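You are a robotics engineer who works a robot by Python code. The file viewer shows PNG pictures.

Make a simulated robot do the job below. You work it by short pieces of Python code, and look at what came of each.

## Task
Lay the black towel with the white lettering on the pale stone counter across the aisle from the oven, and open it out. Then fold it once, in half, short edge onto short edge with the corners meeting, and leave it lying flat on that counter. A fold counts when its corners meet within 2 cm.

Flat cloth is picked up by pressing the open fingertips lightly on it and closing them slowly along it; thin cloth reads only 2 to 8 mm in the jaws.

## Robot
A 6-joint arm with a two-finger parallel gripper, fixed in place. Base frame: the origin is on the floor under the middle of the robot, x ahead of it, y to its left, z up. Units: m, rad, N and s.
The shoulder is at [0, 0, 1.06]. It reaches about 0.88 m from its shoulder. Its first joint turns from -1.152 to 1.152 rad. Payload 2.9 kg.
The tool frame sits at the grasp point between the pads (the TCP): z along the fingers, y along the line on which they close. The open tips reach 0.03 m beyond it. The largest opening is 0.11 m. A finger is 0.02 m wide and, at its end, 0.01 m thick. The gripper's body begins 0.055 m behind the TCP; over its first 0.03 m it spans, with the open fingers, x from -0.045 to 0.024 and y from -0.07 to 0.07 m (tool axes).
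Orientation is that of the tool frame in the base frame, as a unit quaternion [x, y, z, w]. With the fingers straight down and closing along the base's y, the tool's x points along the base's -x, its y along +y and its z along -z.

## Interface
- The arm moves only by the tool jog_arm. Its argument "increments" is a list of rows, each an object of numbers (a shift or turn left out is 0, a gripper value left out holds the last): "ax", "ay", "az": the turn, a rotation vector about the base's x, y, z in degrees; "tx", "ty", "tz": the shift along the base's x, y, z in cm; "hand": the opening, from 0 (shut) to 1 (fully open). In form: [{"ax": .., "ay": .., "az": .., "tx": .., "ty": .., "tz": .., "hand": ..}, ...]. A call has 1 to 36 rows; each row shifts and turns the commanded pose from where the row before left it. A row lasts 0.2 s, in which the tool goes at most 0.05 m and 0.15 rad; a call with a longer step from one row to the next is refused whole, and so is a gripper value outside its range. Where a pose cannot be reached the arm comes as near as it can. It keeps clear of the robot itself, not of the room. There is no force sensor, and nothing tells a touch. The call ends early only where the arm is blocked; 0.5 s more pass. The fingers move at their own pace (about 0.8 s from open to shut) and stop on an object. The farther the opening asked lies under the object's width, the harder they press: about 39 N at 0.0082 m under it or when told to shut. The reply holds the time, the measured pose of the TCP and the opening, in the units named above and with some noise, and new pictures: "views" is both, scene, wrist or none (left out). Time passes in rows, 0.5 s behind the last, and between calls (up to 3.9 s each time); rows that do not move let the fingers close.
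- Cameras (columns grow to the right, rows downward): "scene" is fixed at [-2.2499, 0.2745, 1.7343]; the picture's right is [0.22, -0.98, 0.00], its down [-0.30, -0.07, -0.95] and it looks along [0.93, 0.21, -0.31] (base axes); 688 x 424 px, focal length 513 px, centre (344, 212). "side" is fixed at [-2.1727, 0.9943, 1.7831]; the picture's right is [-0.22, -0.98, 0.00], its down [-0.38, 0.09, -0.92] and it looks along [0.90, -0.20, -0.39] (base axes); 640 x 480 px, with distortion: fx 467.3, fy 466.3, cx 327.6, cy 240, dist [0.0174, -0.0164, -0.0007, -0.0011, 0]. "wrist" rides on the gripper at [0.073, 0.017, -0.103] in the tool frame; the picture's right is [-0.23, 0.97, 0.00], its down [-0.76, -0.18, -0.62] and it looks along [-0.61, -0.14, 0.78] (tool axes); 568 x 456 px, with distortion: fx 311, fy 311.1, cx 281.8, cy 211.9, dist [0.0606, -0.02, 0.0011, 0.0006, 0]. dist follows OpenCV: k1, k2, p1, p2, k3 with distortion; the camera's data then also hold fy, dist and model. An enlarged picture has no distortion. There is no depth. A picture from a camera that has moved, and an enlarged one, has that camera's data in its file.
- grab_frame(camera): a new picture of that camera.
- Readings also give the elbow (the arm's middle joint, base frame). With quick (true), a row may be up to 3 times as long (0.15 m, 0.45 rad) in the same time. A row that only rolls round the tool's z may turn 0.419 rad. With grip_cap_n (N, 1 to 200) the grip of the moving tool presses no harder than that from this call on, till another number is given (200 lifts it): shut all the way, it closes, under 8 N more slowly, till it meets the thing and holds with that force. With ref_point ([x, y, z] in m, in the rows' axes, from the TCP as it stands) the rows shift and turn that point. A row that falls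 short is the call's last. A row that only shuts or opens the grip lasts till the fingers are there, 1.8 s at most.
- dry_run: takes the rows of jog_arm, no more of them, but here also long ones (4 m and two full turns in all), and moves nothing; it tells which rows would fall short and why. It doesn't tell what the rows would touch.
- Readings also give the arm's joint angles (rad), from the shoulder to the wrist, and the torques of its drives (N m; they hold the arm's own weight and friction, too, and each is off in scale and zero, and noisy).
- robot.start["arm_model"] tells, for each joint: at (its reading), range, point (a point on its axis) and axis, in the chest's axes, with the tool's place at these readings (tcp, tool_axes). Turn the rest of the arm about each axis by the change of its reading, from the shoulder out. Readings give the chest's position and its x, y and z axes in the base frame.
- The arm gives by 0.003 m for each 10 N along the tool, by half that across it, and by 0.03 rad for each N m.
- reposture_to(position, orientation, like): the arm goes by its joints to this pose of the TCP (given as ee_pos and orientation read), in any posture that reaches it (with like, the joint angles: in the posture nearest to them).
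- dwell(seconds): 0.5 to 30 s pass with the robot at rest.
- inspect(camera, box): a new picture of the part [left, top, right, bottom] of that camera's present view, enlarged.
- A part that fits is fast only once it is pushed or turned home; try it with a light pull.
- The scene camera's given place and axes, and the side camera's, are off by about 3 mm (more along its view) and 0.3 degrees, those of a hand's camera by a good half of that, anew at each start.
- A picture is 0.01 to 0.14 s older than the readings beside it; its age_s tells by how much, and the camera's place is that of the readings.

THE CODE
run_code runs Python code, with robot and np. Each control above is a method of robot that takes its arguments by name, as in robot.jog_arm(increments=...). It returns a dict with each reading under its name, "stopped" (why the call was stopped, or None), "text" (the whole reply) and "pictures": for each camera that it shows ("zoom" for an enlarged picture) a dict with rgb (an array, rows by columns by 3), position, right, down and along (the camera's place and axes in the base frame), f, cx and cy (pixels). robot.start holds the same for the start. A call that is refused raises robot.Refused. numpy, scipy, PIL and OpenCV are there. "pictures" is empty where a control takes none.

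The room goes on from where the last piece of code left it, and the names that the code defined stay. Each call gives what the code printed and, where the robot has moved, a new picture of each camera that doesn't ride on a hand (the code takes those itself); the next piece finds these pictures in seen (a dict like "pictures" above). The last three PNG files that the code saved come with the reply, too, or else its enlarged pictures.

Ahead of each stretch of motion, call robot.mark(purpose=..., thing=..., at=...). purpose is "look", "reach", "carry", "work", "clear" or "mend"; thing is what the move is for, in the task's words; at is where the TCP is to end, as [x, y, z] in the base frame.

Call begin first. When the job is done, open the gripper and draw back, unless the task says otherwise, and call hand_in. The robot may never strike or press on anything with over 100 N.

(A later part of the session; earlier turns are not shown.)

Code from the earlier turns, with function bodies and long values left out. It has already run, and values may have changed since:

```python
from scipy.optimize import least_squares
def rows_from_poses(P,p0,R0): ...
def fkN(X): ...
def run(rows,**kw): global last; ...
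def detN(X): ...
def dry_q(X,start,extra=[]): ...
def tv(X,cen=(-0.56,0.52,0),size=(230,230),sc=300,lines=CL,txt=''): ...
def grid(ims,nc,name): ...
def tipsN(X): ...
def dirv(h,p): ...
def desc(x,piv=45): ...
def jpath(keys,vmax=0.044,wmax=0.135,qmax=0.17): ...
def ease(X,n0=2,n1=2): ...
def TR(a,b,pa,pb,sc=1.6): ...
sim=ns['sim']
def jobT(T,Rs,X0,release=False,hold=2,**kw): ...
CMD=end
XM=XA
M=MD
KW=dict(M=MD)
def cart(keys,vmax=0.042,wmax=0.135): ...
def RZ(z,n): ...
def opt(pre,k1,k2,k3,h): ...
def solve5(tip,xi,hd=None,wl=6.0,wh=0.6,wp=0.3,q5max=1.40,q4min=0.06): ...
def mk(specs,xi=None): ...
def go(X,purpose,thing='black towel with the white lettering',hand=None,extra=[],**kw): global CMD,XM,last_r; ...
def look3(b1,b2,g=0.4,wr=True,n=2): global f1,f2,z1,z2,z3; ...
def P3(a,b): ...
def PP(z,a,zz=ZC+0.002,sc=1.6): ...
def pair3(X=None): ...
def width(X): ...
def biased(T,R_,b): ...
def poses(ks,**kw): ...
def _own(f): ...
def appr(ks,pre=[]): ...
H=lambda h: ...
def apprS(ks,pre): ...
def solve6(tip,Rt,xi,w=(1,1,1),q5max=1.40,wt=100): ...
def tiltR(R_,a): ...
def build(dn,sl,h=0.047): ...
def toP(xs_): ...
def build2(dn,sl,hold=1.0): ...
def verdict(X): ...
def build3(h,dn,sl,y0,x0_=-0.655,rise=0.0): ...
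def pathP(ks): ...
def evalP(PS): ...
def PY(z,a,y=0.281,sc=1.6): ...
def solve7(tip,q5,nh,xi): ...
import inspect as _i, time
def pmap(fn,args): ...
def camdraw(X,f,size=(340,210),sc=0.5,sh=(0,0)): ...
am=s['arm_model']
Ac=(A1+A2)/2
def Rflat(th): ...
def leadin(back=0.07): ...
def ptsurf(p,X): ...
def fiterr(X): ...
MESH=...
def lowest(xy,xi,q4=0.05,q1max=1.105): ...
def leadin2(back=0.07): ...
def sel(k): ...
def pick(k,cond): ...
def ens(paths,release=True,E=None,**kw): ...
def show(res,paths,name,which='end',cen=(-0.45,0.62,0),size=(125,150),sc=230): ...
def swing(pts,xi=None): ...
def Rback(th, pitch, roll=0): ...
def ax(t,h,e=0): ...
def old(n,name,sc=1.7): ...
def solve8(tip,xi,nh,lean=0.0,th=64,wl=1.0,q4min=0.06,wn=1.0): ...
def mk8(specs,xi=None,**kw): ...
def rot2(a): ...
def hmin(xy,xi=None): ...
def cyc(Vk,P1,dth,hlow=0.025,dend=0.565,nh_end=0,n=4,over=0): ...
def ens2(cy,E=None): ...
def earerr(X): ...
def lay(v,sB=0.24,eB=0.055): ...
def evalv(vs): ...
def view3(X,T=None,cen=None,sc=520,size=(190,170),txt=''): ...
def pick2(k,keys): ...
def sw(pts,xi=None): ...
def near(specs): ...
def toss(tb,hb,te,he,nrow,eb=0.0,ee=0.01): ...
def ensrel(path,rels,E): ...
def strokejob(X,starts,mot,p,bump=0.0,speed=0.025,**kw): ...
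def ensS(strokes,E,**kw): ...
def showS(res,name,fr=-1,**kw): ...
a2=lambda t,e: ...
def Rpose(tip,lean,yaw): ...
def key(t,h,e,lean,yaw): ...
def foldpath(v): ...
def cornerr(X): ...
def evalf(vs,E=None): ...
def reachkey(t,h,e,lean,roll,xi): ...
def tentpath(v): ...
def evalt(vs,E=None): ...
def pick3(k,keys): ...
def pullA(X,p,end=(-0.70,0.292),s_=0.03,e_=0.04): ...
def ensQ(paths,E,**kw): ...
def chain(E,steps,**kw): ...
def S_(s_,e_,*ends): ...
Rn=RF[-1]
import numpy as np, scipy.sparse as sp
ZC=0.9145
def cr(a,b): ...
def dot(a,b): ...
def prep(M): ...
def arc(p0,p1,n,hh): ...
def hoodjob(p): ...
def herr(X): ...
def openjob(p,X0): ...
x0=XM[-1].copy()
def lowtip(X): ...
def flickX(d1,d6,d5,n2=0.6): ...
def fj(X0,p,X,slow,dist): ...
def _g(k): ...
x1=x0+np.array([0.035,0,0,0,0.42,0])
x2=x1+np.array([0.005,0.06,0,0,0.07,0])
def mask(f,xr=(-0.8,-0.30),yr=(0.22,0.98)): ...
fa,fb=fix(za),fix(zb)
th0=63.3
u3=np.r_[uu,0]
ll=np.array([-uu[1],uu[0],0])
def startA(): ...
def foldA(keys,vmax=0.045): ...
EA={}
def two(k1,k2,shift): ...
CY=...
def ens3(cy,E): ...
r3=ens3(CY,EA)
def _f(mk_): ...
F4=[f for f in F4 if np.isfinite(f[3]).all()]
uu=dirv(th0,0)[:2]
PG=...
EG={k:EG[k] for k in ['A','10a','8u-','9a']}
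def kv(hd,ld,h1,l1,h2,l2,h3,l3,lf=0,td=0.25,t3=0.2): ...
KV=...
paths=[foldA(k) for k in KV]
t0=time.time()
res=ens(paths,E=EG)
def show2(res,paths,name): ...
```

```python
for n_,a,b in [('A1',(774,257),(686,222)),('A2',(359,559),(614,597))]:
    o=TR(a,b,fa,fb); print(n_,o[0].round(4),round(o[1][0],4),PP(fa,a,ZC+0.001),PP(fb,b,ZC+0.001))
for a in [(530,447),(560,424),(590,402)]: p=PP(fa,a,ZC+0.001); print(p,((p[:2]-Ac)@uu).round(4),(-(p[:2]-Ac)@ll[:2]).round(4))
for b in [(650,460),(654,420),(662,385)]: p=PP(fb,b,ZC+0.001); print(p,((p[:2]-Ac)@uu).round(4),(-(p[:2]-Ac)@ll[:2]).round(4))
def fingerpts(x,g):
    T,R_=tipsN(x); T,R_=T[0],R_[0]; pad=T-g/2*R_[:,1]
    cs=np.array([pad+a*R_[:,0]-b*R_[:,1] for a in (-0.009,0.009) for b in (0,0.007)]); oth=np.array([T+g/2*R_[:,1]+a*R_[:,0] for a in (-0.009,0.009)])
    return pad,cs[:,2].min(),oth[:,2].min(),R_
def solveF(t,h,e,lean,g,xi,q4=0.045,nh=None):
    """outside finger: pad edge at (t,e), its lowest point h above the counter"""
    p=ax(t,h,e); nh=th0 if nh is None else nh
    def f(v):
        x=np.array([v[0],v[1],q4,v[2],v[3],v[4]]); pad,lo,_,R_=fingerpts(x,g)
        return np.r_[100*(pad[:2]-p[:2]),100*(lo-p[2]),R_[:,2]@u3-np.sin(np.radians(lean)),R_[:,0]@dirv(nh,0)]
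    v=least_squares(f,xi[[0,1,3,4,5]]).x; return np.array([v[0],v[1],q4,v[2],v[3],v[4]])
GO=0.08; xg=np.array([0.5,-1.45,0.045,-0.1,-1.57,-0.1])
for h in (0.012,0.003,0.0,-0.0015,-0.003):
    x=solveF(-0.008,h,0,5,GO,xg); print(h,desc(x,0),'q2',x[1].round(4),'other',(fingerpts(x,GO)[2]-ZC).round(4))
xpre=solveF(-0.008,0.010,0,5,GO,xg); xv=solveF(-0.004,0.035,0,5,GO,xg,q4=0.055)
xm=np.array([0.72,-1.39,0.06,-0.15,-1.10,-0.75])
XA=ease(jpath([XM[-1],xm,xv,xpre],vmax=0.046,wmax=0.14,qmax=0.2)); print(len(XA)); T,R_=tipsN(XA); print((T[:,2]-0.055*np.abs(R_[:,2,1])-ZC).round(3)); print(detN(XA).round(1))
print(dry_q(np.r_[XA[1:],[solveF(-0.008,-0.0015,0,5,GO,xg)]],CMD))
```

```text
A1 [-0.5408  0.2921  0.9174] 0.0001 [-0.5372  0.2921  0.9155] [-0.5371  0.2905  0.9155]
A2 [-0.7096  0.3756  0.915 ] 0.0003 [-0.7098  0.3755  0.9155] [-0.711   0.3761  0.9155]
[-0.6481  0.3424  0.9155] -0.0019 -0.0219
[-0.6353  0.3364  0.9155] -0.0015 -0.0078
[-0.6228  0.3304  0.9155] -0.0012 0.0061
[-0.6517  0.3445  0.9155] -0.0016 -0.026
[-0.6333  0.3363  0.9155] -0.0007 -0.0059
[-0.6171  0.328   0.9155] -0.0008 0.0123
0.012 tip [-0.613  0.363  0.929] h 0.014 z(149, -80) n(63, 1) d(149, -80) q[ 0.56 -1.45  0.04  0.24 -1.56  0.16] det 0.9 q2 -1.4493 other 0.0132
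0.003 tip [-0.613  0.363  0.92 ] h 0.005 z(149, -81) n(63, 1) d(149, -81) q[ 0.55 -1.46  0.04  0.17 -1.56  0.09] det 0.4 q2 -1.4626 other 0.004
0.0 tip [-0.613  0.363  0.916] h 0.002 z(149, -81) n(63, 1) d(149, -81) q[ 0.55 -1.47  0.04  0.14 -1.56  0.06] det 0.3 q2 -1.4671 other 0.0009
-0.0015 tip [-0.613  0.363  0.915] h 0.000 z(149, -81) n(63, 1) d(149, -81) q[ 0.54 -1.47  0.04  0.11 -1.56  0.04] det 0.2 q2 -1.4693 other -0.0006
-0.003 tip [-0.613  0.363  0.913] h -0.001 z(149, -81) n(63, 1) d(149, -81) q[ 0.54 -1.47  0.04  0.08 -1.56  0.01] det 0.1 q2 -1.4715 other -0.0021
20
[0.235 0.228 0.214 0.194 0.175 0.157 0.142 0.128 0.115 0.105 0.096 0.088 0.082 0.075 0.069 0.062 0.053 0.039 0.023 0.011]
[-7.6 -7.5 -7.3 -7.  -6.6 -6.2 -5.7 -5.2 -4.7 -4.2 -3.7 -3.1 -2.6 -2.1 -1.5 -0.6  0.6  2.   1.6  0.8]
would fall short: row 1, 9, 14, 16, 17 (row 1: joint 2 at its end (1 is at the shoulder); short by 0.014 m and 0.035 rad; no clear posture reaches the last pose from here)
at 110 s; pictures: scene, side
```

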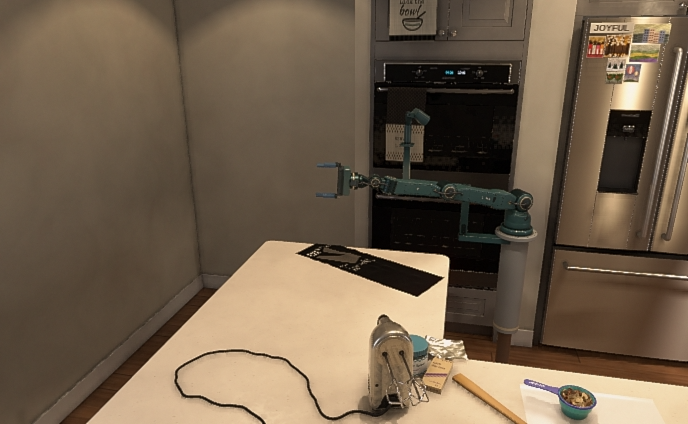

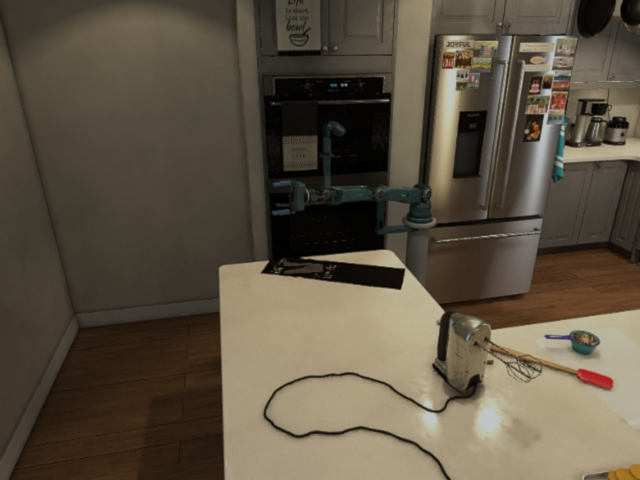

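```python
def solveG(t,e,q5,g,q2=-1.466,q4=0.035,nh=None,xi=None):
    p=ax(t,0,e); nh=th0 if nh is None else nh
    def f(v):
        x=np.array([v[0],q2,q4,q5,v[1],v[2]]); pad,lo,_,R_=fingerpts(x,g); return np.r_[10*(pad[:2]-p[:2]),R_[:,0]@dirv(nh,0)]
    v=least_squares(f,[0.5+0.2*q5,-1.5,q5-0.05],xtol=1e-12,ftol=1e-12).x; return np.array([v[0],q2,q4,q5,v[1],v[2]])
for e in (0,0.015,0.03):
    for q5 in (0.0,0.2,0.35,0.5,0.65,0.8,1.0):
        x=solveG(-0.006,e,q5,0.11); pad,lo,oth,R_=fingerpts(x,0.11)
        print(e,q5,'low %.4f pad-in %.4f other %.4f'%(lo-ZC,min((pad+a*R_[:,0])[2] for a in (-.009,.009))-ZC,oth-ZC),'lean ax %.1f lat %.1f'%(np.degrees(np.arcsin(R_[:,2]@u3)),np.degrees(np.arcsin(R_[:,2]@ll))),x.round(2),detN(x[None]).round(1))
print(np.array(am['point']).round(3),np.array(am['axis']).round(2))
```

```text
0 0.0 low -0.0026 pad-in -0.0025 other -0.0009 lean ax 0.9 lat 9.4 [ 0.56 -1.47  0.04  0.   -1.55 -0.09] [-0.1]
0 0.2 low -0.0025 pad-in -0.0024 other -0.0011 lean ax 0.7 lat 9.7 [ 0.58 -1.47  0.04  0.2  -1.54  0.09] [0.4]
0 0.35 low -0.0023 pad-in -0.0022 other -0.0013 lean ax 0.5 lat 10.3 [ 0.59 -1.47  0.04  0.35 -1.53  0.23] [1.3]
0 0.5 low -0.0016 pad-in -0.0016 other -0.0018 lean ax -0.1 lat 11.2 [ 0.61 -1.47  0.04  0.5  -1.51  0.36] [2.7]
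0 0.65 low -0.0004 pad-in -0.0004 other -0.0026 lean ax -1.2 lat 12.5 [ 0.63 -1.47  0.04  0.65 -1.48  0.49] [4.2]
0 0.8 low 0.0022 pad-in 0.0022 other -0.0035 lean ax -3.1 lat 14.3 [ 0.65 -1.47  0.04  0.8  -1.43  0.62] [5.8]
0 1.0 low 0.0105 pad-in 0.0105 other -0.0040 lean ax -7.9 lat 17.7 [ 0.69 -1.47  0.04  1.   -1.33  0.76] [7.2]
0.015 0.0 low -0.0037 pad-in -0.0036 other -0.0026 lean ax 0.5 lat 5.7 [ 0.56 -1.47  0.04  0.   -1.61 -0.09] [0.5]
0.015 0.2 low -0.0043 pad-in -0.0042 other -0.0022 lean ax 1.1 lat 5.9 [ 0.57 -1.47  0.04  0.2  -1.61  0.09] [1.]
0.015 0.35 low -0.0048 pad-in -0.0046 other -0.0021 lean ax 1.3 lat 6.4 [ 0.59 -1.47  0.04  0.35 -1.6   0.23] [2.]
0.015 0.5 low -0.0050 pad-in -0.0049 other -0.0024 lean ax 1.3 lat 7.3 [ 0.6  -1.47  0.04  0.5  -1.58  0.37] [3.4]
0.015 0.65 low -0.0048 pad-in -0.0047 other -0.0030 lean ax 0.9 lat 8.4 [ 0.61 -1.47  0.04  0.65 -1.56  0.5 ] [5.]
0.015 0.8 low -0.0038 pad-in -0.0038 other -0.0042 lean ax -0.2 lat 10.0 [ 0.63 -1.47  0.04  0.8  -1.53  0.63] [6.7]
0.015 1.0 low 0.0002 pad-in 0.0002 other -0.0064 lean ax -3.5 lat 12.8 [ 0.67 -1.47  0.04  1.   -1.45  0.8 ] [8.5]
0.03 0.0 low -0.0038 pad-in -0.0037 other -0.0034 lean ax 0.2 lat 2.0 [ 0.56 -1.47  0.04  0.   -1.68 -0.1 ] [1.1]
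0.03 0.2 low -0.0052 pad-in -0.0050 other -0.0023 lean ax 1.4 lat 2.1 [ 0.57 -1.47  0.04  0.2  -1.67  0.09] [1.7]
0.03 0.35 low -0.0063 pad-in -0.0060 other -0.0018 lean ax 2.2 lat 2.6 [ 0.58 -1.47  0.04  0.35 -1.67  0.23] [2.6]
0.03 0.5 low -0.0073 pad-in -0.0069 other -0.0016 lean ax 2.8 lat 3.4 [ 0.59 -1.47  0.04  0.5  -1.66  0.37] [4.1]
0.03 0.65 low -0.0080 pad-in -0.0077 other -0.0019 lean ax 3.0 lat 4.5 [ 0.6  -1.47  0.04  0.65 -1.64  0.51] [5.8]
0.03 0.8 low -0.0083 pad-in -0.0080 other -0.0028 lean ax 2.7 lat 5.9 [ 0.61 -1.47  0.04  0.8  -1.62  0.65] [7.6]
0.03 1.0 low -0.0071 pad-in -0.0070 other -0.0052 lean ax 0.9 lat 8.3 [ 0.64 -1.47  0.04  1.   -1.56  0.83] [9.7]
[[ 0.     0.    -0.119]
 [ 0.     0.     0.   ]
 [ 0.01   0.     0.11 ]
 [ 0.061  0.001  0.363]
 [ 0.31   0.006  0.416]
 [ 0.37   0.008  0.421]
 [ 0.37   0.008  0.355]] [[ 0.    0.   -1.  ]
 [-0.02  1.    0.  ]
 [ 0.    0.    0.  ]
 [-0.02  1.    0.  ]
 [ 0.09  0.   -1.  ]
 [-0.02  1.    0.  ]
 [ 0.    0.   -1.  ]]
at 110 s; pictures: none, as the robot has not moved
```

```python
for e in (0,0.012):
    for q5 in (-0.2,-0.4,-0.6,-0.8,-1.0):
        x=solveG(-0.006,e,q5,0.11); pad,lo,oth,R_=fingerpts(x,0.11)
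        print(e,q5,'low %.4f pad-in %.4f other %.4f'%(lo-ZC,min((pad+a*R_[:,0])[2] for a in (-.009,.009))-ZC,oth-ZC),'lean ax %.1f lat %.1f'%(np.degrees(np.arcsin(R_[:,2]@u3)),np.degrees(np.arcsin(R_[:,2]@ll))),x.round(2),detN(x[None]).round(1))
xa=np.array([1.066,-1.44,0.148,-0.223,-0.229,-1.702])
for q5 in (0.0,-0.6,0.5):
    xe=solveG(-0.006,0.0,q5,0.11,q2=-1.462,q4=0.04); xv=solveG(-0.006,0.0,q5,0.11,q2=-1.462,q4=0.15)
    xm=(xa+xv)/2; xm[1]=-1.45; xm[2]=0.2
    XA=ease(jpath([xa,xm,xv,xe],vmax=0.046,wmax=0.14,qmax=0.2)); print(q5,len(XA),detN(XA).round(1),dry_q(XA[1:],CMD))
```

```text
0 -0.2 low -0.0029 pad-in -0.0027 other -0.0008 lean ax 1.0 lat 9.6 [ 0.54 -1.47  0.04 -0.2  -1.54 -0.27] [0.4]
0 -0.4 low -0.0035 pad-in -0.0033 other -0.0003 lean ax 1.6 lat 10.4 [ 0.52 -1.47  0.04 -0.4  -1.52 -0.45] [1.8]
0 -0.6 low -0.0047 pad-in -0.0043 other 0.0010 lean ax 2.8 lat 11.5 [ 0.5  -1.47  0.04 -0.6  -1.49 -0.63] [3.7]
0 -0.8 low -0.0065 pad-in -0.0059 other 0.0038 lean ax 5.2 lat 13.0 [ 0.47 -1.47  0.04 -0.8  -1.44 -0.8 ] [5.9]
0 -1.0 low -0.0086 pad-in -0.0075 other 0.0102 lean ax 9.6 lat 14.7 [ 0.43 -1.47  0.04 -1.   -1.36 -0.95] [7.6]
0.012 -0.2 low -0.0033 pad-in -0.0033 other -0.0028 lean ax 0.3 lat 6.7 [ 0.54 -1.47  0.04 -0.2  -1.59 -0.28] [0.9]
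0.012 -0.4 low -0.0035 pad-in -0.0035 other -0.0030 lean ax 0.3 lat 7.6 [ 0.53 -1.47  0.04 -0.4  -1.58 -0.46] [2.3]
0.012 -0.6 low -0.0045 pad-in -0.0044 other -0.0026 lean ax 0.9 lat 8.8 [ 0.51 -1.47  0.04 -0.6  -1.55 -0.64] [4.3]
0.012 -0.8 low -0.0064 pad-in -0.0060 other -0.0010 lean ax 2.7 lat 10.4 [ 0.48 -1.47  0.04 -0.8  -1.51 -0.82] [6.6]
0.012 -1.0 low -0.0091 pad-in -0.0084 other 0.0031 lean ax 6.2 lat 12.1 [ 0.45 -1.47  0.04 -1.   -1.44 -0.98] [8.5]
0.0 19 [-1.5 -1.2 -0.6  0.1  0.7  1.1  1.3  1.4  1.4  1.3  1.   0.8  0.6  0.3  0.1  0.   0.1  0.3 -0. ] would fall short: row 1, 16 (row 1: joint 2 at its end (1 is at the shoulder); short by 0.011 m and 0.035 rad; no clear posture reaches the last pose from here)
-0.6 18 [-1.5 -1.1 -0.5  0.4  1.2  1.8  2.3  2.6  2.9  3.   3.2  3.4  3.6  3.8  4.1  4.4  4.5  3.8] would fall short: row 1, 17 (row 1: joint 2 at its end (1 is at the shoulder); short by 0.012 m and 0.052 rad; no clear posture reaches the last pose from here)
0.5 20 [-1.5 -1.2 -0.6  0.   0.5  0.9  1.1  1.3  1.3  1.4  1.4  1.4  1.4  1.5  1.7  2.1  2.5  3.1  3.3  2.8] would fall short: row 1, 15, 17, 19 (row 1: joint 2 at its end (1 is at the shoulder); short by 0.011 m and 0.035 rad; no clear posture reaches the last pose from here)
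at 110 s; pictures: scene, side
```

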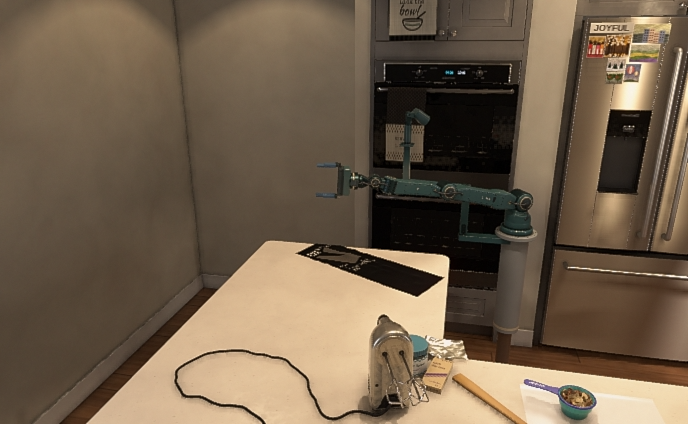

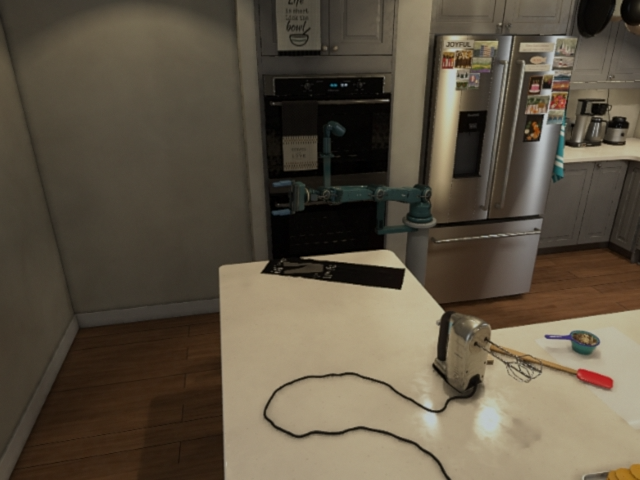

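```python
print(robot.dry_run(increments=[dict(tx=0.0)])['text'])
for d in [dict(tz=-1),dict(tz=1),dict(tx=0.1,ty=-0.2),dict(tx=0.5,ty=-1),dict(tx=1.5,ty=-3),dict(tx=-0.1,ty=0.2)]: print(d,robot.dry_run(increments=[d])['text'][:150])
xe=solveG(-0.008,0.0,-0.8,0.11,q2=-1.445,q4=0.05); xv=solveG(-0.008,0.0,-0.8,0.11,q2=-1.44,q4=0.14); print(fingerpts(xe,0.11)[1]-ZC,fingerpts(xv,0.11)[1]-ZC)
for nm,mid in [('a',[[0.95,-1.45,0.3,-0.4,-0.65,-1.55],[0.65,-1.45,0.25,-0.7,-1.2,-1.05]]),('b',[[0.95,-1.40,0.06,-0.4,-0.6,-1.55],[0.65,-1.39,0.06,-0.7,-1.15,-1.05]]),('c',[[0.9,-1.46,0.4,-0.45,-0.8,-1.45]])]:
    for n0 in (2,0):
        XA=jpath([XM[-1]]+[np.array(m) for m in mid]+[xv,xe],vmax=0.046,wmax=0.14,qmax=0.2); XA=ease(XA,n0,2); print(nm,n0,len(XA),detN(XA).round(0),dry_q(XA[1:],CMD)[:170])
```

```text
every row is in reach
{'tz': -1} every row is in reach
{'tz': 1} would fall short: row 1 (row 1: joint 2 at its end (1 is at the shoulder); short by 0.011 m and 0.0 rad; no clear posture reaches the last pose from h
{'tx': 0.1, 'ty': -0.2} every row is in reach
{'tx': 0.5, 'ty': -1} would fall short: row 1 (row 1: joint 3 at its end (1 is at the shoulder); short by 0.008 m and 0.0 rad; no clear posture reaches the last pose from h
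{'tx': 1.5, 'ty': -3} would fall short: row 1 (row 1: joint 3 at its end (1 is at the shoulder); short by 0.031 m and 0.0 rad; no clear posture reaches the last pose from h
{'tx': -0.1, 'ty': 0.2} would fall short: row 1 (row 1: joint 2 at its end (1 is at the shoulder); short by 0.003 m and 0.0 rad; no clear posture reaches the last pose from h
0.013190374687823359 0.04754473420810634
a 2 18 [-8. -5.  0.  6.  8.  8.  8.  7.  7.  7.  7.  7.  7.  7.  7.  7.  7.  6.] would fall short: row 1 (row 1: joint 2 at its end (1 is at the shoulder); short by 0.003 m and 0.017 rad; another posture of the arm reaches the last pose)
a 0 17 [-8.  0.  6.  8.  8.  8.  7.  7.  7.  7.  7.  7.  7.  7.  7.  7.  6.] would fall short: row 1, 3, 4, 6, 7, 8 (row 1: joint 2 at its end (1 is at the shoulder); short by 0.02 m and 0.122 rad; another posture of the arm reaches the last pose)
b 2 18 [-8. -7. -7. -7. -6. -5. -4. -3. -2. -1.  1.  2.  4.  5.  6.  7.  7.  6.] would fall short: row 1, 17 (row 1: joint 2 at its end (1 is at the shoulder); short by 0.009 m and 0.035 rad; another posture of the arm reaches the last pose)
b 0 17 [-8. -7. -7. -6. -5. -4. -3. -2. -1.  1.  2.  4.  5.  6.  7.  7.  6.] would fall short: row 5 (row 5: joint 2 at its end (1 is at the shoulder); short by 0.011 m and 0.035 rad; another posture of the arm reaches the last pose)
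c 2 19 [-8. -5. -0.  6. 10. 12. 12. 11. 10.  9.  8.  8.  7.  7.  7.  7.  7.  7.  6.] would fall short: row 1, 7, 17 (row 1: joint 2 at its end (1 is at the shoulder); short by 0.007 m and 0.035 rad; another posture of the arm reaches the last pose)
c 0 18 [-8. -0.  6. 10. 12. 12. 11. 10.  9.  8.  8.  7.  7.  7.  7.  7.  7.  6.] would fall short: row 1, 3, 4, 6, 7, 8, 9 (row 1: joint 2 at its end (1 is at the shoulder); short by 0.023 m and 0.122 rad; another posture of the arm reaches the last p
at 110 s; pictures: scene, side
```

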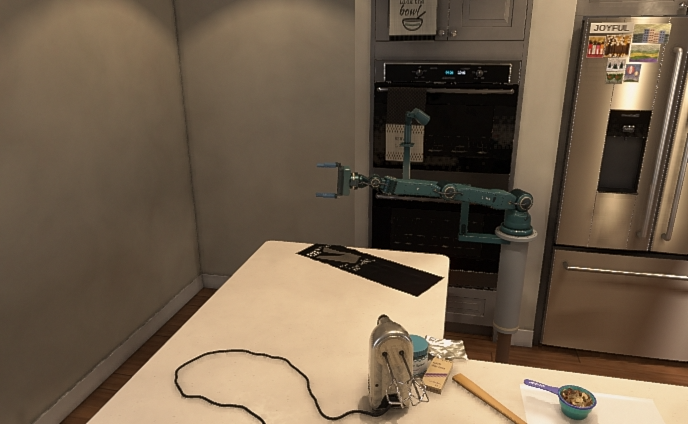

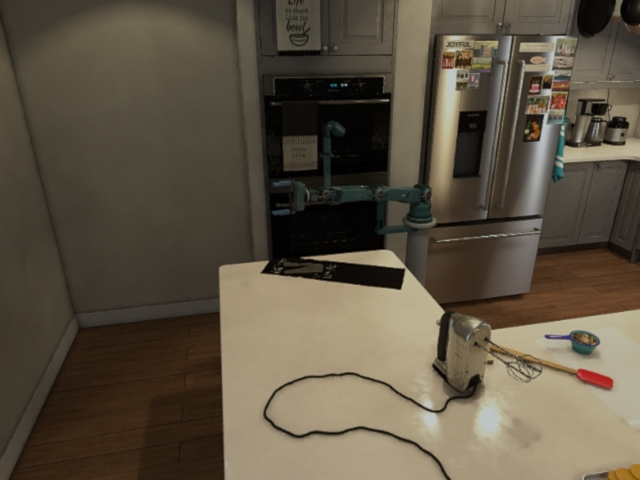

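```python
import time, inspect as _insp
look3([265,205,465,330],[270,205,440,325])
print(CMD, XM[-1])
```

```text
[array([-0.3671,  0.7828,  1.2032]), array([[-0.9577, -0.0525, -0.283 ],
       [-0.2797, -0.0628,  0.958 ],
       [-0.0681,  0.9966,  0.0455]])] [ 1.067  -1.4     0.06   -0.22   -0.1798 -1.689 ]
at 110 s; pictures: a.png, b.png, c.png
```

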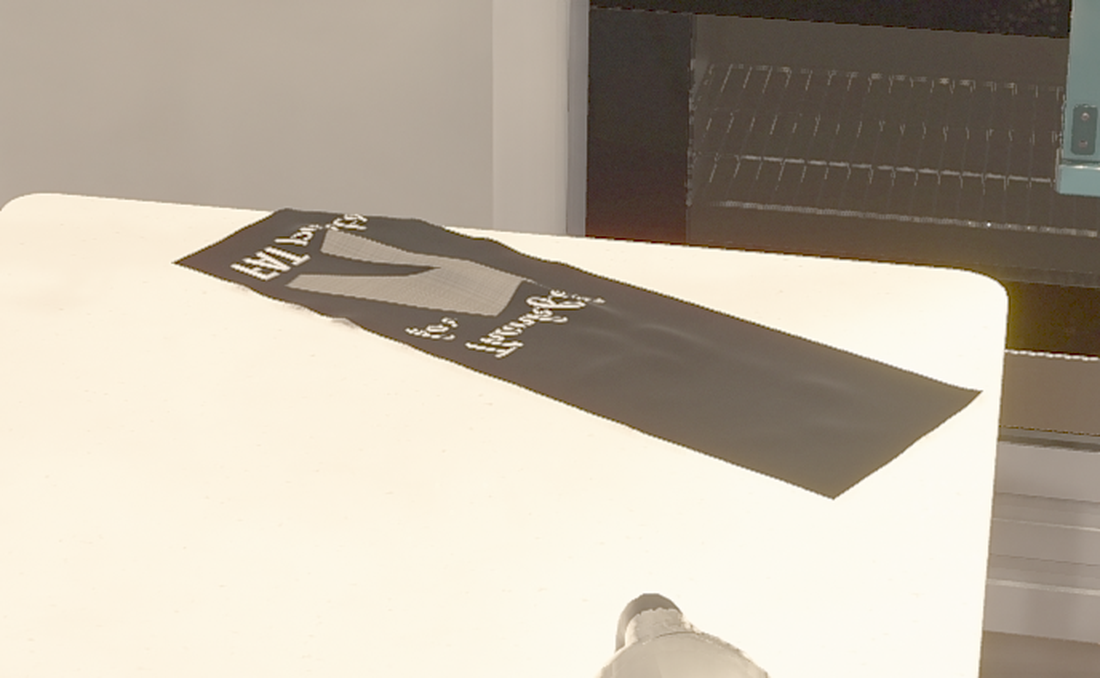

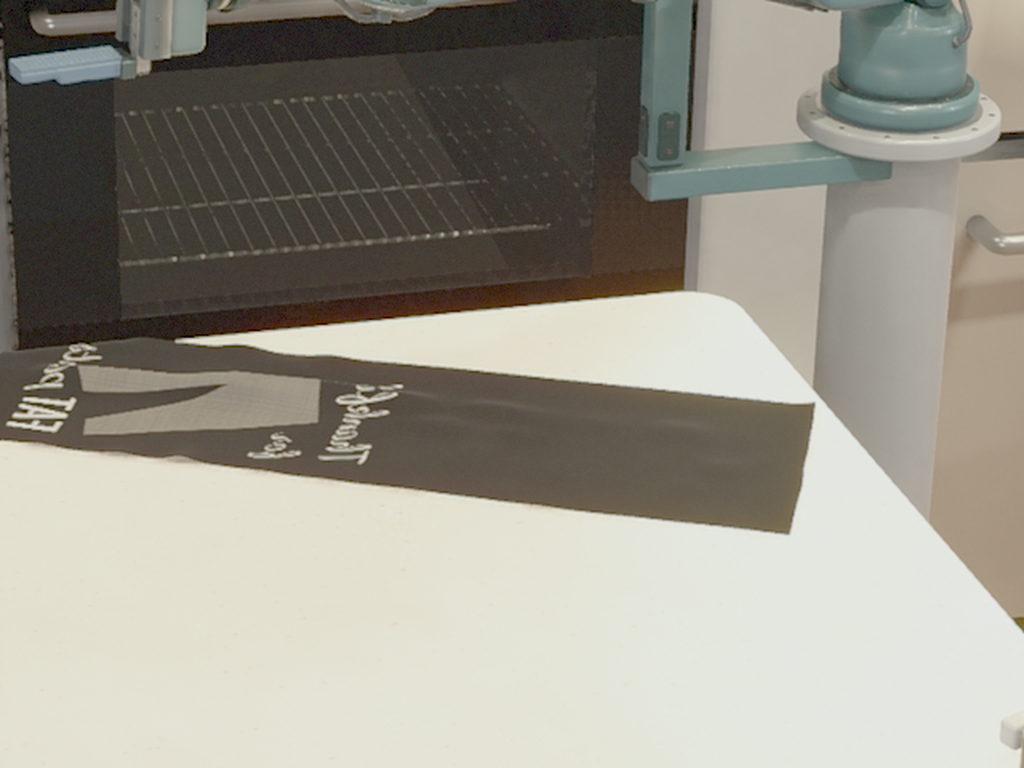

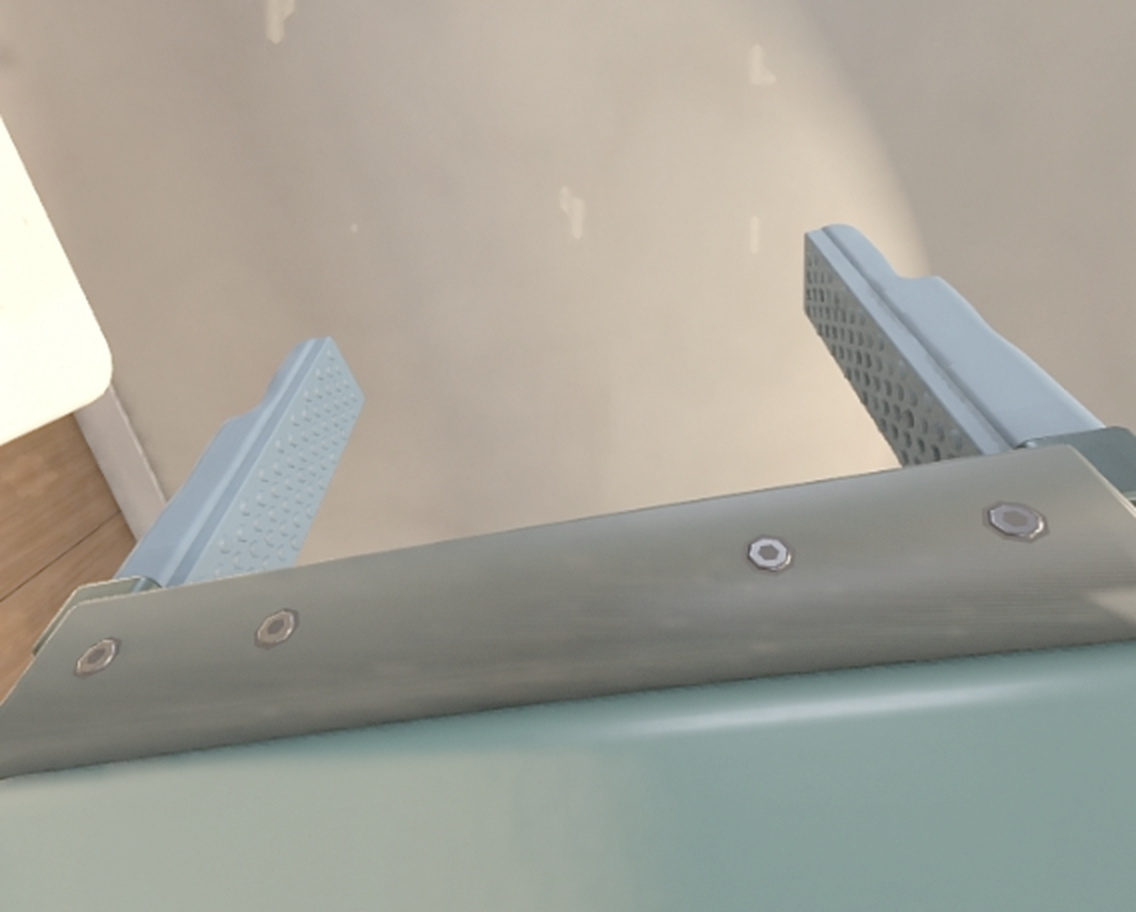

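```python
print(xe,xv)
print(desc(xe,0)); print(desc(xv,0)); print(fingerpts(xe,0.11)); print(fingerpts(xv,0.11))
```

```text
[ 0.4725 -1.445   0.05   -0.8    -1.4784 -0.8041] [ 0.4957 -1.44    0.14   -0.8    -1.5775 -0.8286]
tip [-0.606  0.376  0.934] h 0.019 z(137, -76) n(62, 4) d(137, -76) q[ 0.47 -1.44  0.05 -0.8  -1.48 -0.8 ] det 6.3
tip [-0.607  0.376  0.965] h 0.050 z(153, -75) n(63, 0) d(153, -75) q[ 0.5  -1.44  0.14 -0.8  -1.58 -0.83] det 7.1
(array([-0.6313,  0.3271,  0.9303]), np.float64(0.9276903746878233), np.float64(0.9353819012741764), array([[-0.8678,  0.4627, -0.1813],
       [ 0.4365,  0.8841,  0.1669],
       [ 0.2375,  0.0657, -0.9692]]))
(array([-0.6313,  0.3271,  0.9644]), np.float64(0.9620447342081063), np.float64(0.9623767624460539), array([[-0.8619,  0.45  , -0.2336],
       [ 0.4335,  0.893 ,  0.1208],
       [ 0.263 ,  0.0028, -0.9648]]))
at 110 s; pictures: none, as the robot has not moved
```

```python
for g in (0.11,0.07,0.04,0.02):
    for q5 in (-0.4,-0.6,-0.8,-1.0,-1.2):
        x=solveG(-0.008,0,q5,g); pad,lo,oth,R_=fingerpts(x,g)
        print(g,q5,x.round(3),'low %.1f oth %.1f'%(1e3*(lo-ZC),1e3*(oth-ZC)),'lean %.1f side %.1f'%(np.degrees(np.arcsin(R_[:,2]@u3)),np.degrees(np.arcsin(R_[:,2]@ll))),'det %.1f'%detN(x[None])[0])
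Xa=ease(jpath([XM[-1],[0.95,-1.45,0.3,-0.4,-0.65,-1.55],[0.65,-1.45,0.25,-0.7,-1.2,-1.05],xv,xe]))
print(len(Xa)); print(dry_q(Xa[1:],CMD))
for x in Xa: print(desc(x,0))
```

```text
0.11 -0.4 [ 0.516 -1.466  0.035 -0.4   -1.525 -0.449] low -3.5 oth -0.4 lean 1.5 side 10.3 det 1.8
0.11 -0.6 [ 0.493 -1.466  0.035 -0.6   -1.495 -0.625] low -4.7 oth 0.9 lean 2.8 side 11.5 det 3.7
0.11 -0.8 [ 0.464 -1.466  0.035 -0.8   -1.445 -0.794] low -6.5 oth 3.7 lean 5.2 side 13.0 det 5.9
0.11 -1.0 [ 0.425 -1.466  0.035 -1.    -1.362 -0.95 ] low -8.6 oth 10.0 lean 9.5 side 14.7 det 7.6
0.11 -1.2 [ 0.366 -1.466  0.035 -1.2   -1.218 -1.077] low -8.5 oth 24.5 lean 17.2 side 16.6 det 8.0
0.07 -0.4 [ 0.489 -1.466  0.035 -0.4   -1.532 -0.422] low -2.8 oth -1.4 lean 1.1 side 10.0 det 1.8
0.07 -0.6 [ 0.466 -1.466  0.035 -0.6   -1.501 -0.599] low -3.6 oth -0.6 lean 2.2 side 11.3 det 3.8
0.07 -0.8 [ 0.438 -1.466  0.035 -0.8   -1.45  -0.769] low -4.6 oth 1.4 lean 4.6 side 12.9 det 6.0
0.07 -1.0 [ 0.399 -1.466  0.035 -1.    -1.365 -0.924] low -5.3 oth 6.2 lean 8.9 side 14.9 det 7.7
0.07 -1.2 [ 0.339 -1.466  0.035 -1.2   -1.214 -1.049] low -2.4 oth 18.8 lean 16.9 side 17.2 det 8.0
0.04 -0.4 [ 0.468 -1.466  0.035 -0.4   -1.535 -0.402] low -2.5 oth -1.8 lean 0.8 side 9.9 det 1.9
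0.04 -0.6 [ 0.446 -1.466  0.035 -0.6   -1.505 -0.579] low -3.0 oth -1.4 lean 1.9 side 11.2 det 3.8
0.04 -0.8 [ 0.417 -1.466  0.035 -0.8   -1.453 -0.749] low -3.4 oth -0.1 lean 4.2 side 12.9 det 6.0
0.04 -1.0 [ 0.378 -1.466  0.035 -1.    -1.366 -0.904] low -2.9 oth 3.8 lean 8.5 side 15.0 det 7.7
0.04 -1.2 [ 0.317 -1.466  0.035 -1.2   -1.208 -1.027] low 2.2 oth 15.1 lean 16.8 side 17.7 det 7.9
0.02 -0.4 [ 0.454 -1.466  0.035 -0.4   -1.536 -0.388] low -2.4 oth -2.1 lean 0.7 side 9.8 det 1.9
0.02 -0.6 [ 0.432 -1.466  0.035 -0.6   -1.506 -0.566] low -2.6 oth -1.8 lean 1.7 side 11.1 det 3.9
0.02 -0.8 [ 0.404 -1.466  0.035 -0.8   -1.454 -0.736] low -2.7 oth -0.9 lean 4.0 side 12.9 det 6.0
0.02 -1.0 [ 0.364 -1.466  0.035 -1.    -1.366 -0.891] low -1.4 oth 2.3 lean 8.4 side 15.2 det 7.7
0.02 -1.2 [ 0.302 -1.466  0.035 -1.2   -1.203 -1.011] low 5.4 oth 12.8 lean 16.8 side 18.1 det 7.8
19
would fall short: row 1 (row 1: joint 2 at its end (1 is at the shoulder); short by 0.005 m and 0.035 rad; another posture of the arm reaches the last pose)
tip [-0.376  0.812  1.205] h 0.290 z(106, 3) n(230, 85) d(106, 3) q[ 1.07 -1.4   0.06 -0.22 -0.18 -1.69] det -7.6
tip [-0.38   0.809  1.203] h 0.289 z(106, 1) n(217, 87) d(106, 1) q[ 1.06 -1.41  0.09 -0.24 -0.23 -1.68] det -5.4
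tip [-0.388  0.801  1.201] h 0.286 z(106, -2) n(107, 88) d(106, -2) q[ 1.03 -1.42  0.15 -0.28 -0.33 -1.65] det -0.9
tip [-0.403  0.785  1.195] h 0.281 z(106, -7) n(74, 81) d(106, -7) q[ 1.   -1.44  0.24 -0.33 -0.48 -1.61] det 4.9
tip [-0.419  0.767  1.181] h 0.267 z(107, -13) n(70, 75) d(107, -13) q[ 0.96 -1.45  0.29 -0.38 -0.61 -1.57] det 7.7
tip [-0.438  0.747  1.16 ] h 0.246 z(108, -18) n(70, 68) d(108, -18) q[ 0.93 -1.45  0.3  -0.43 -0.71 -1.52] det 7.9
tip [-0.458  0.724  1.139] h 0.224 z(109, -23) n(69, 61) d(109, -23) q[ 0.89 -1.45  0.3  -0.47 -0.79 -1.46] det 7.6
tip [-0.48   0.699  1.119] h 0.205 z(110, -28) n(68, 54) d(110, -28) q[ 0.85 -1.45  0.29 -0.52 -0.87 -1.39] det 7.5
tip [-0.501  0.67   1.1  ] h 0.186 z(112, -33) n(66, 47) d(112, -33) q[ 0.8  -1.45  0.29 -0.56 -0.94 -1.31] det 7.3
tip [-0.523  0.64   1.082] h 0.168 z(114, -38) n(65, 40) d(114, -38) q[ 0.76 -1.45  0.28 -0.61 -1.01 -1.23] det 7.2
tip [-0.543  0.607  1.065] h 0.150 z(116, -42) n(64, 34) d(116, -42) q[ 0.72 -1.45  0.27 -0.65 -1.08 -1.16] det 7.0
tip [-0.561  0.573  1.048] h 0.133 z(119, -47) n(63, 27) d(119, -47) q[ 0.67 -1.45  0.26 -0.68 -1.15 -1.09] det 6.9
tip [-0.576  0.537  1.031] h 0.116 z(123, -52) n(63, 21) d(123, -52) q[ 0.64 -1.45  0.25 -0.71 -1.23 -1.03] det 6.8
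tip [-0.586  0.5    1.015] h 0.100 z(128, -58) n(64, 15) d(128, -58) q[ 0.6  -1.45  0.23 -0.74 -1.33 -0.98] det 6.7
tip [-0.594  0.461  1.   ] h 0.086 z(134, -64) n(64, 10) d(134, -64) q[ 0.57 -1.45  0.22 -0.76 -1.42 -0.93] det 6.7
tip [-0.6    0.421  0.986] h 0.072 z(143, -69) n(64, 4) d(143, -69) q[ 0.54 -1.44  0.19 -0.79 -1.52 -0.89] det 6.8
tip [-0.605  0.384  0.969] h 0.054 z(151, -74) n(63, 1) d(151, -74) q[ 0.5  -1.44  0.15 -0.8  -1.57 -0.84] det 7.0
tip [-0.606  0.373  0.948] h 0.034 z(146, -76) n(63, 2) d(146, -76) q[ 0.48 -1.44  0.09 -0.8  -1.54 -0.81] det 6.9
tip [-0.606  0.376  0.934] h 0.019 z(137, -76) n(62, 4) d(137, -76) q[ 0.47 -1.44  0.05 -0.8  -1.48 -0.8 ] det 6.3
at 110 s; pictures: scene, side
```

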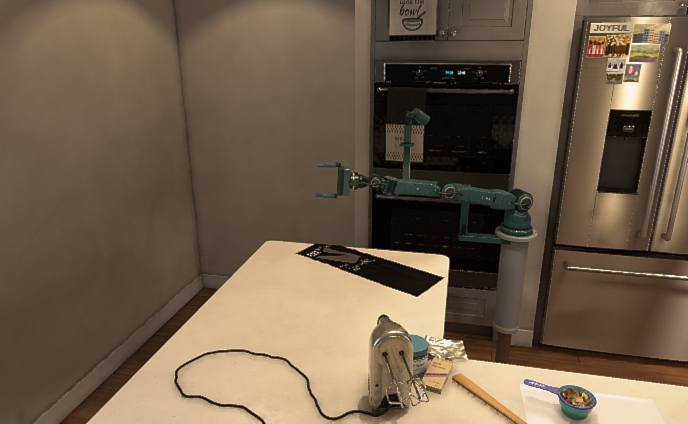

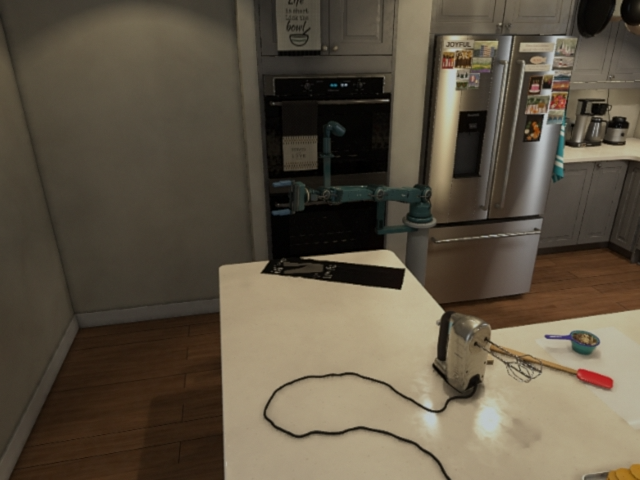

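```python
def dry_p(P,R_,start=None):
    return robot.dry_run(increments=rows_from_poses(list(zip(P,R_)),*(start or CMD)))['text']
P_,R__,_=fkN(Xa[1:])
rad=P_.copy(); rad[:,2]-=1.06; rad/=np.linalg.norm(rad,axis=1)[:,None]
for nm,sh in [('in1',[0.001,0.001,0.0005]),('in2',[0.002,0.002,0.001]),('out1',[-0.001,0,0]),('in3',[0.003,0.002,0.001])]:
    Pn=P_.copy(); Pn[:3]-=rad[:3]*np.array(sh)[:,None]; print(nm,dry_p(Pn,R__))
print('skip1',dry_p(P_[1:],R__[1:]))
Xb=jpath([XM[-1],[0.95,-1.45,0.3,-0.4,-0.65,-1.55],[0.65,-1.45,0.25,-0.7,-1.2,-1.05],xv,xe]); print('noease',dry_q(Xb[1:],CMD))
print([ {k:round(v,2) for k,v in r.items()} for r in rows_from_poses(list(zip(P_[1:3],R__[1:3])),*CMD)])
```

```text
in1 every row is in reach
in2 every row is in reach
out1 would fall short: row 1 (row 1: joint 2 at its end (1 is at the shoulder); short by 0.005 m and 0.035 rad; another posture of the arm reaches the last pose)
in3 every row is in reach
skip1 would fall short: row 1, 3, 5, 6, 7, 9, 16 (row 1: joint 2 at its end (1 is at the shoulder); short by 0.017 m and 0.105 rad; another posture of the arm reaches the last pose)
noease would fall short: row 1, 3, 5, 6, 7, 14 (row 1: joint 2 at its end (1 is at the shoulder); short by 0.018 m and 0.122 rad; another posture of the arm reaches the last pose)
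[{'ax': -5.69, 'ay': 2.36, 'az': -0.6, 'tx': -1.27, 'ty': -1.09, 'tz': -0.11}, {'ax': -6.09, 'ay': 3.03, 'az': -0.33, 'tx': -1.46, 'ty': -1.56, 'tz': -0.33}]
at 110 s; pictures: scene, side
```

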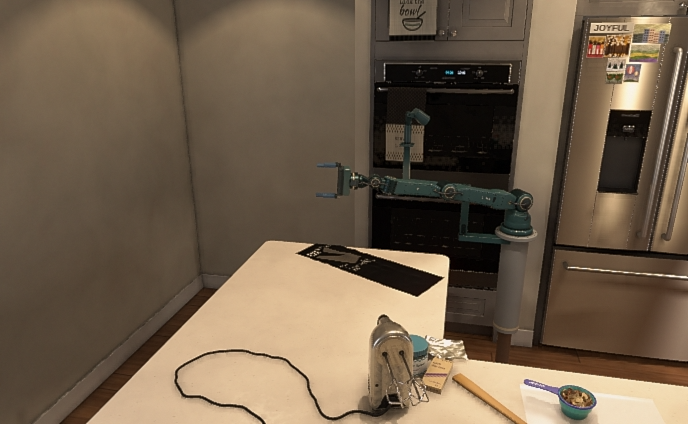

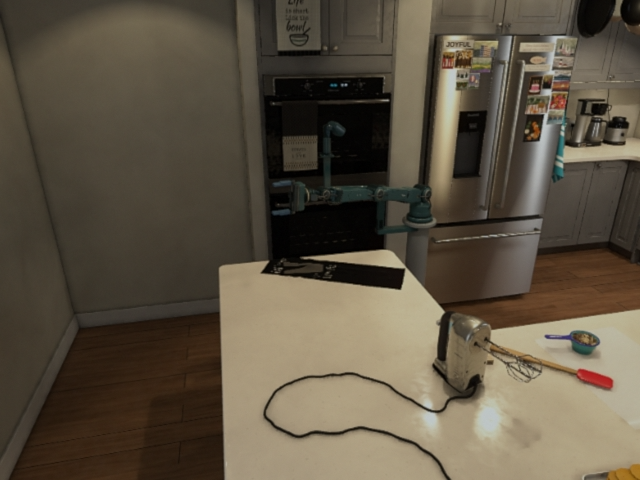

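```python
def goP(P,R_,purpose,Xend=None,hand=None,extra=[],thing='black towel with the white lettering',**kw):
    global CMD,XM,last_r
    rows=rows_from_poses(list(zip(P,R_)),*CMD); end=[np.array(P[-1]),np.array(R_[-1])]
    if hand is not None:
        for r_,h_ in zip(rows,np.broadcast_to(hand,len(rows))): r_['hand']=float(h_)
    robot.mark(purpose=purpose,thing=thing,at=[float(v) for v in end[0]])
    r=run(rows+list(extra),views='none',**kw); CMD=end; last_r=r
    if Xend is not None: XM=np.atleast_2d(Xend)
    print('stopped:',r['stopped'],' want',end[0].round(4),None if Xend is None else np.round(XM[-1],3)); return r
Pn=P_.copy(); Pn[:3]-=rad[:3]*np.array([0.002,0.002,0.001])[:,None]
r=goP(Pn,R__,'reach',Xend=Xa)
print(r['text'])
look3([345,235,465,310],[340,225,440,300])
```

```text
t: 114.3
ee_pos: [-0.601, 0.3721, 0.9638]
orientation: [0.233, 0.965, 0.06, -0.108]
opening: 0.11
joint angles: [0.476, -1.443, 0.0, 0.047, -0.768, -1.478, -0.777]
joint torques: [0.15, 17.76, 0.15, 6.25, 0.01, 0.11, 0.01]
elbow: [-0.3203, 0.1686, 1.1355]
joints allow a turn about the tool's z of: [3.84, -2.094]
chest position: [-0.0004, 0.0, 1.0611]
chest axes: [[1.0, 0.0, 0.0], [0.0, 1.0, 0.0], [0.0, 0.0, 1.0]]
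stopped: None  want [-0.6004  0.3707  0.963 ] [ 0.472 -1.445  0.05  -0.8   -1.478 -0.804]
t: 114.3
ee_pos: [-0.601, 0.3721, 0.9638]
orientation: [0.233, 0.965, 0.06, -0.108]
opening: 0.11
joint angles: [0.476, -1.443, 0.0, 0.047, -0.768, -1.478, -0.777]
joint torques: [0.15, 17.76, 0.15, 6.25, 0.01, 0.11, 0.01]
elbow: [-0.3203, 0.1686, 1.1355]
joints allow a turn about the tool's z of: [3.84, -2.094]
chest position: [-0.0004, 0.0, 1.0611]
chest axes: [[1.0, 0.0, 0.0], [0.0, 1.0, 0.0], [0.0, 0.0, 1.0]]
at 114 s; pictures: scene, side, a.png, b.png, c.png
```

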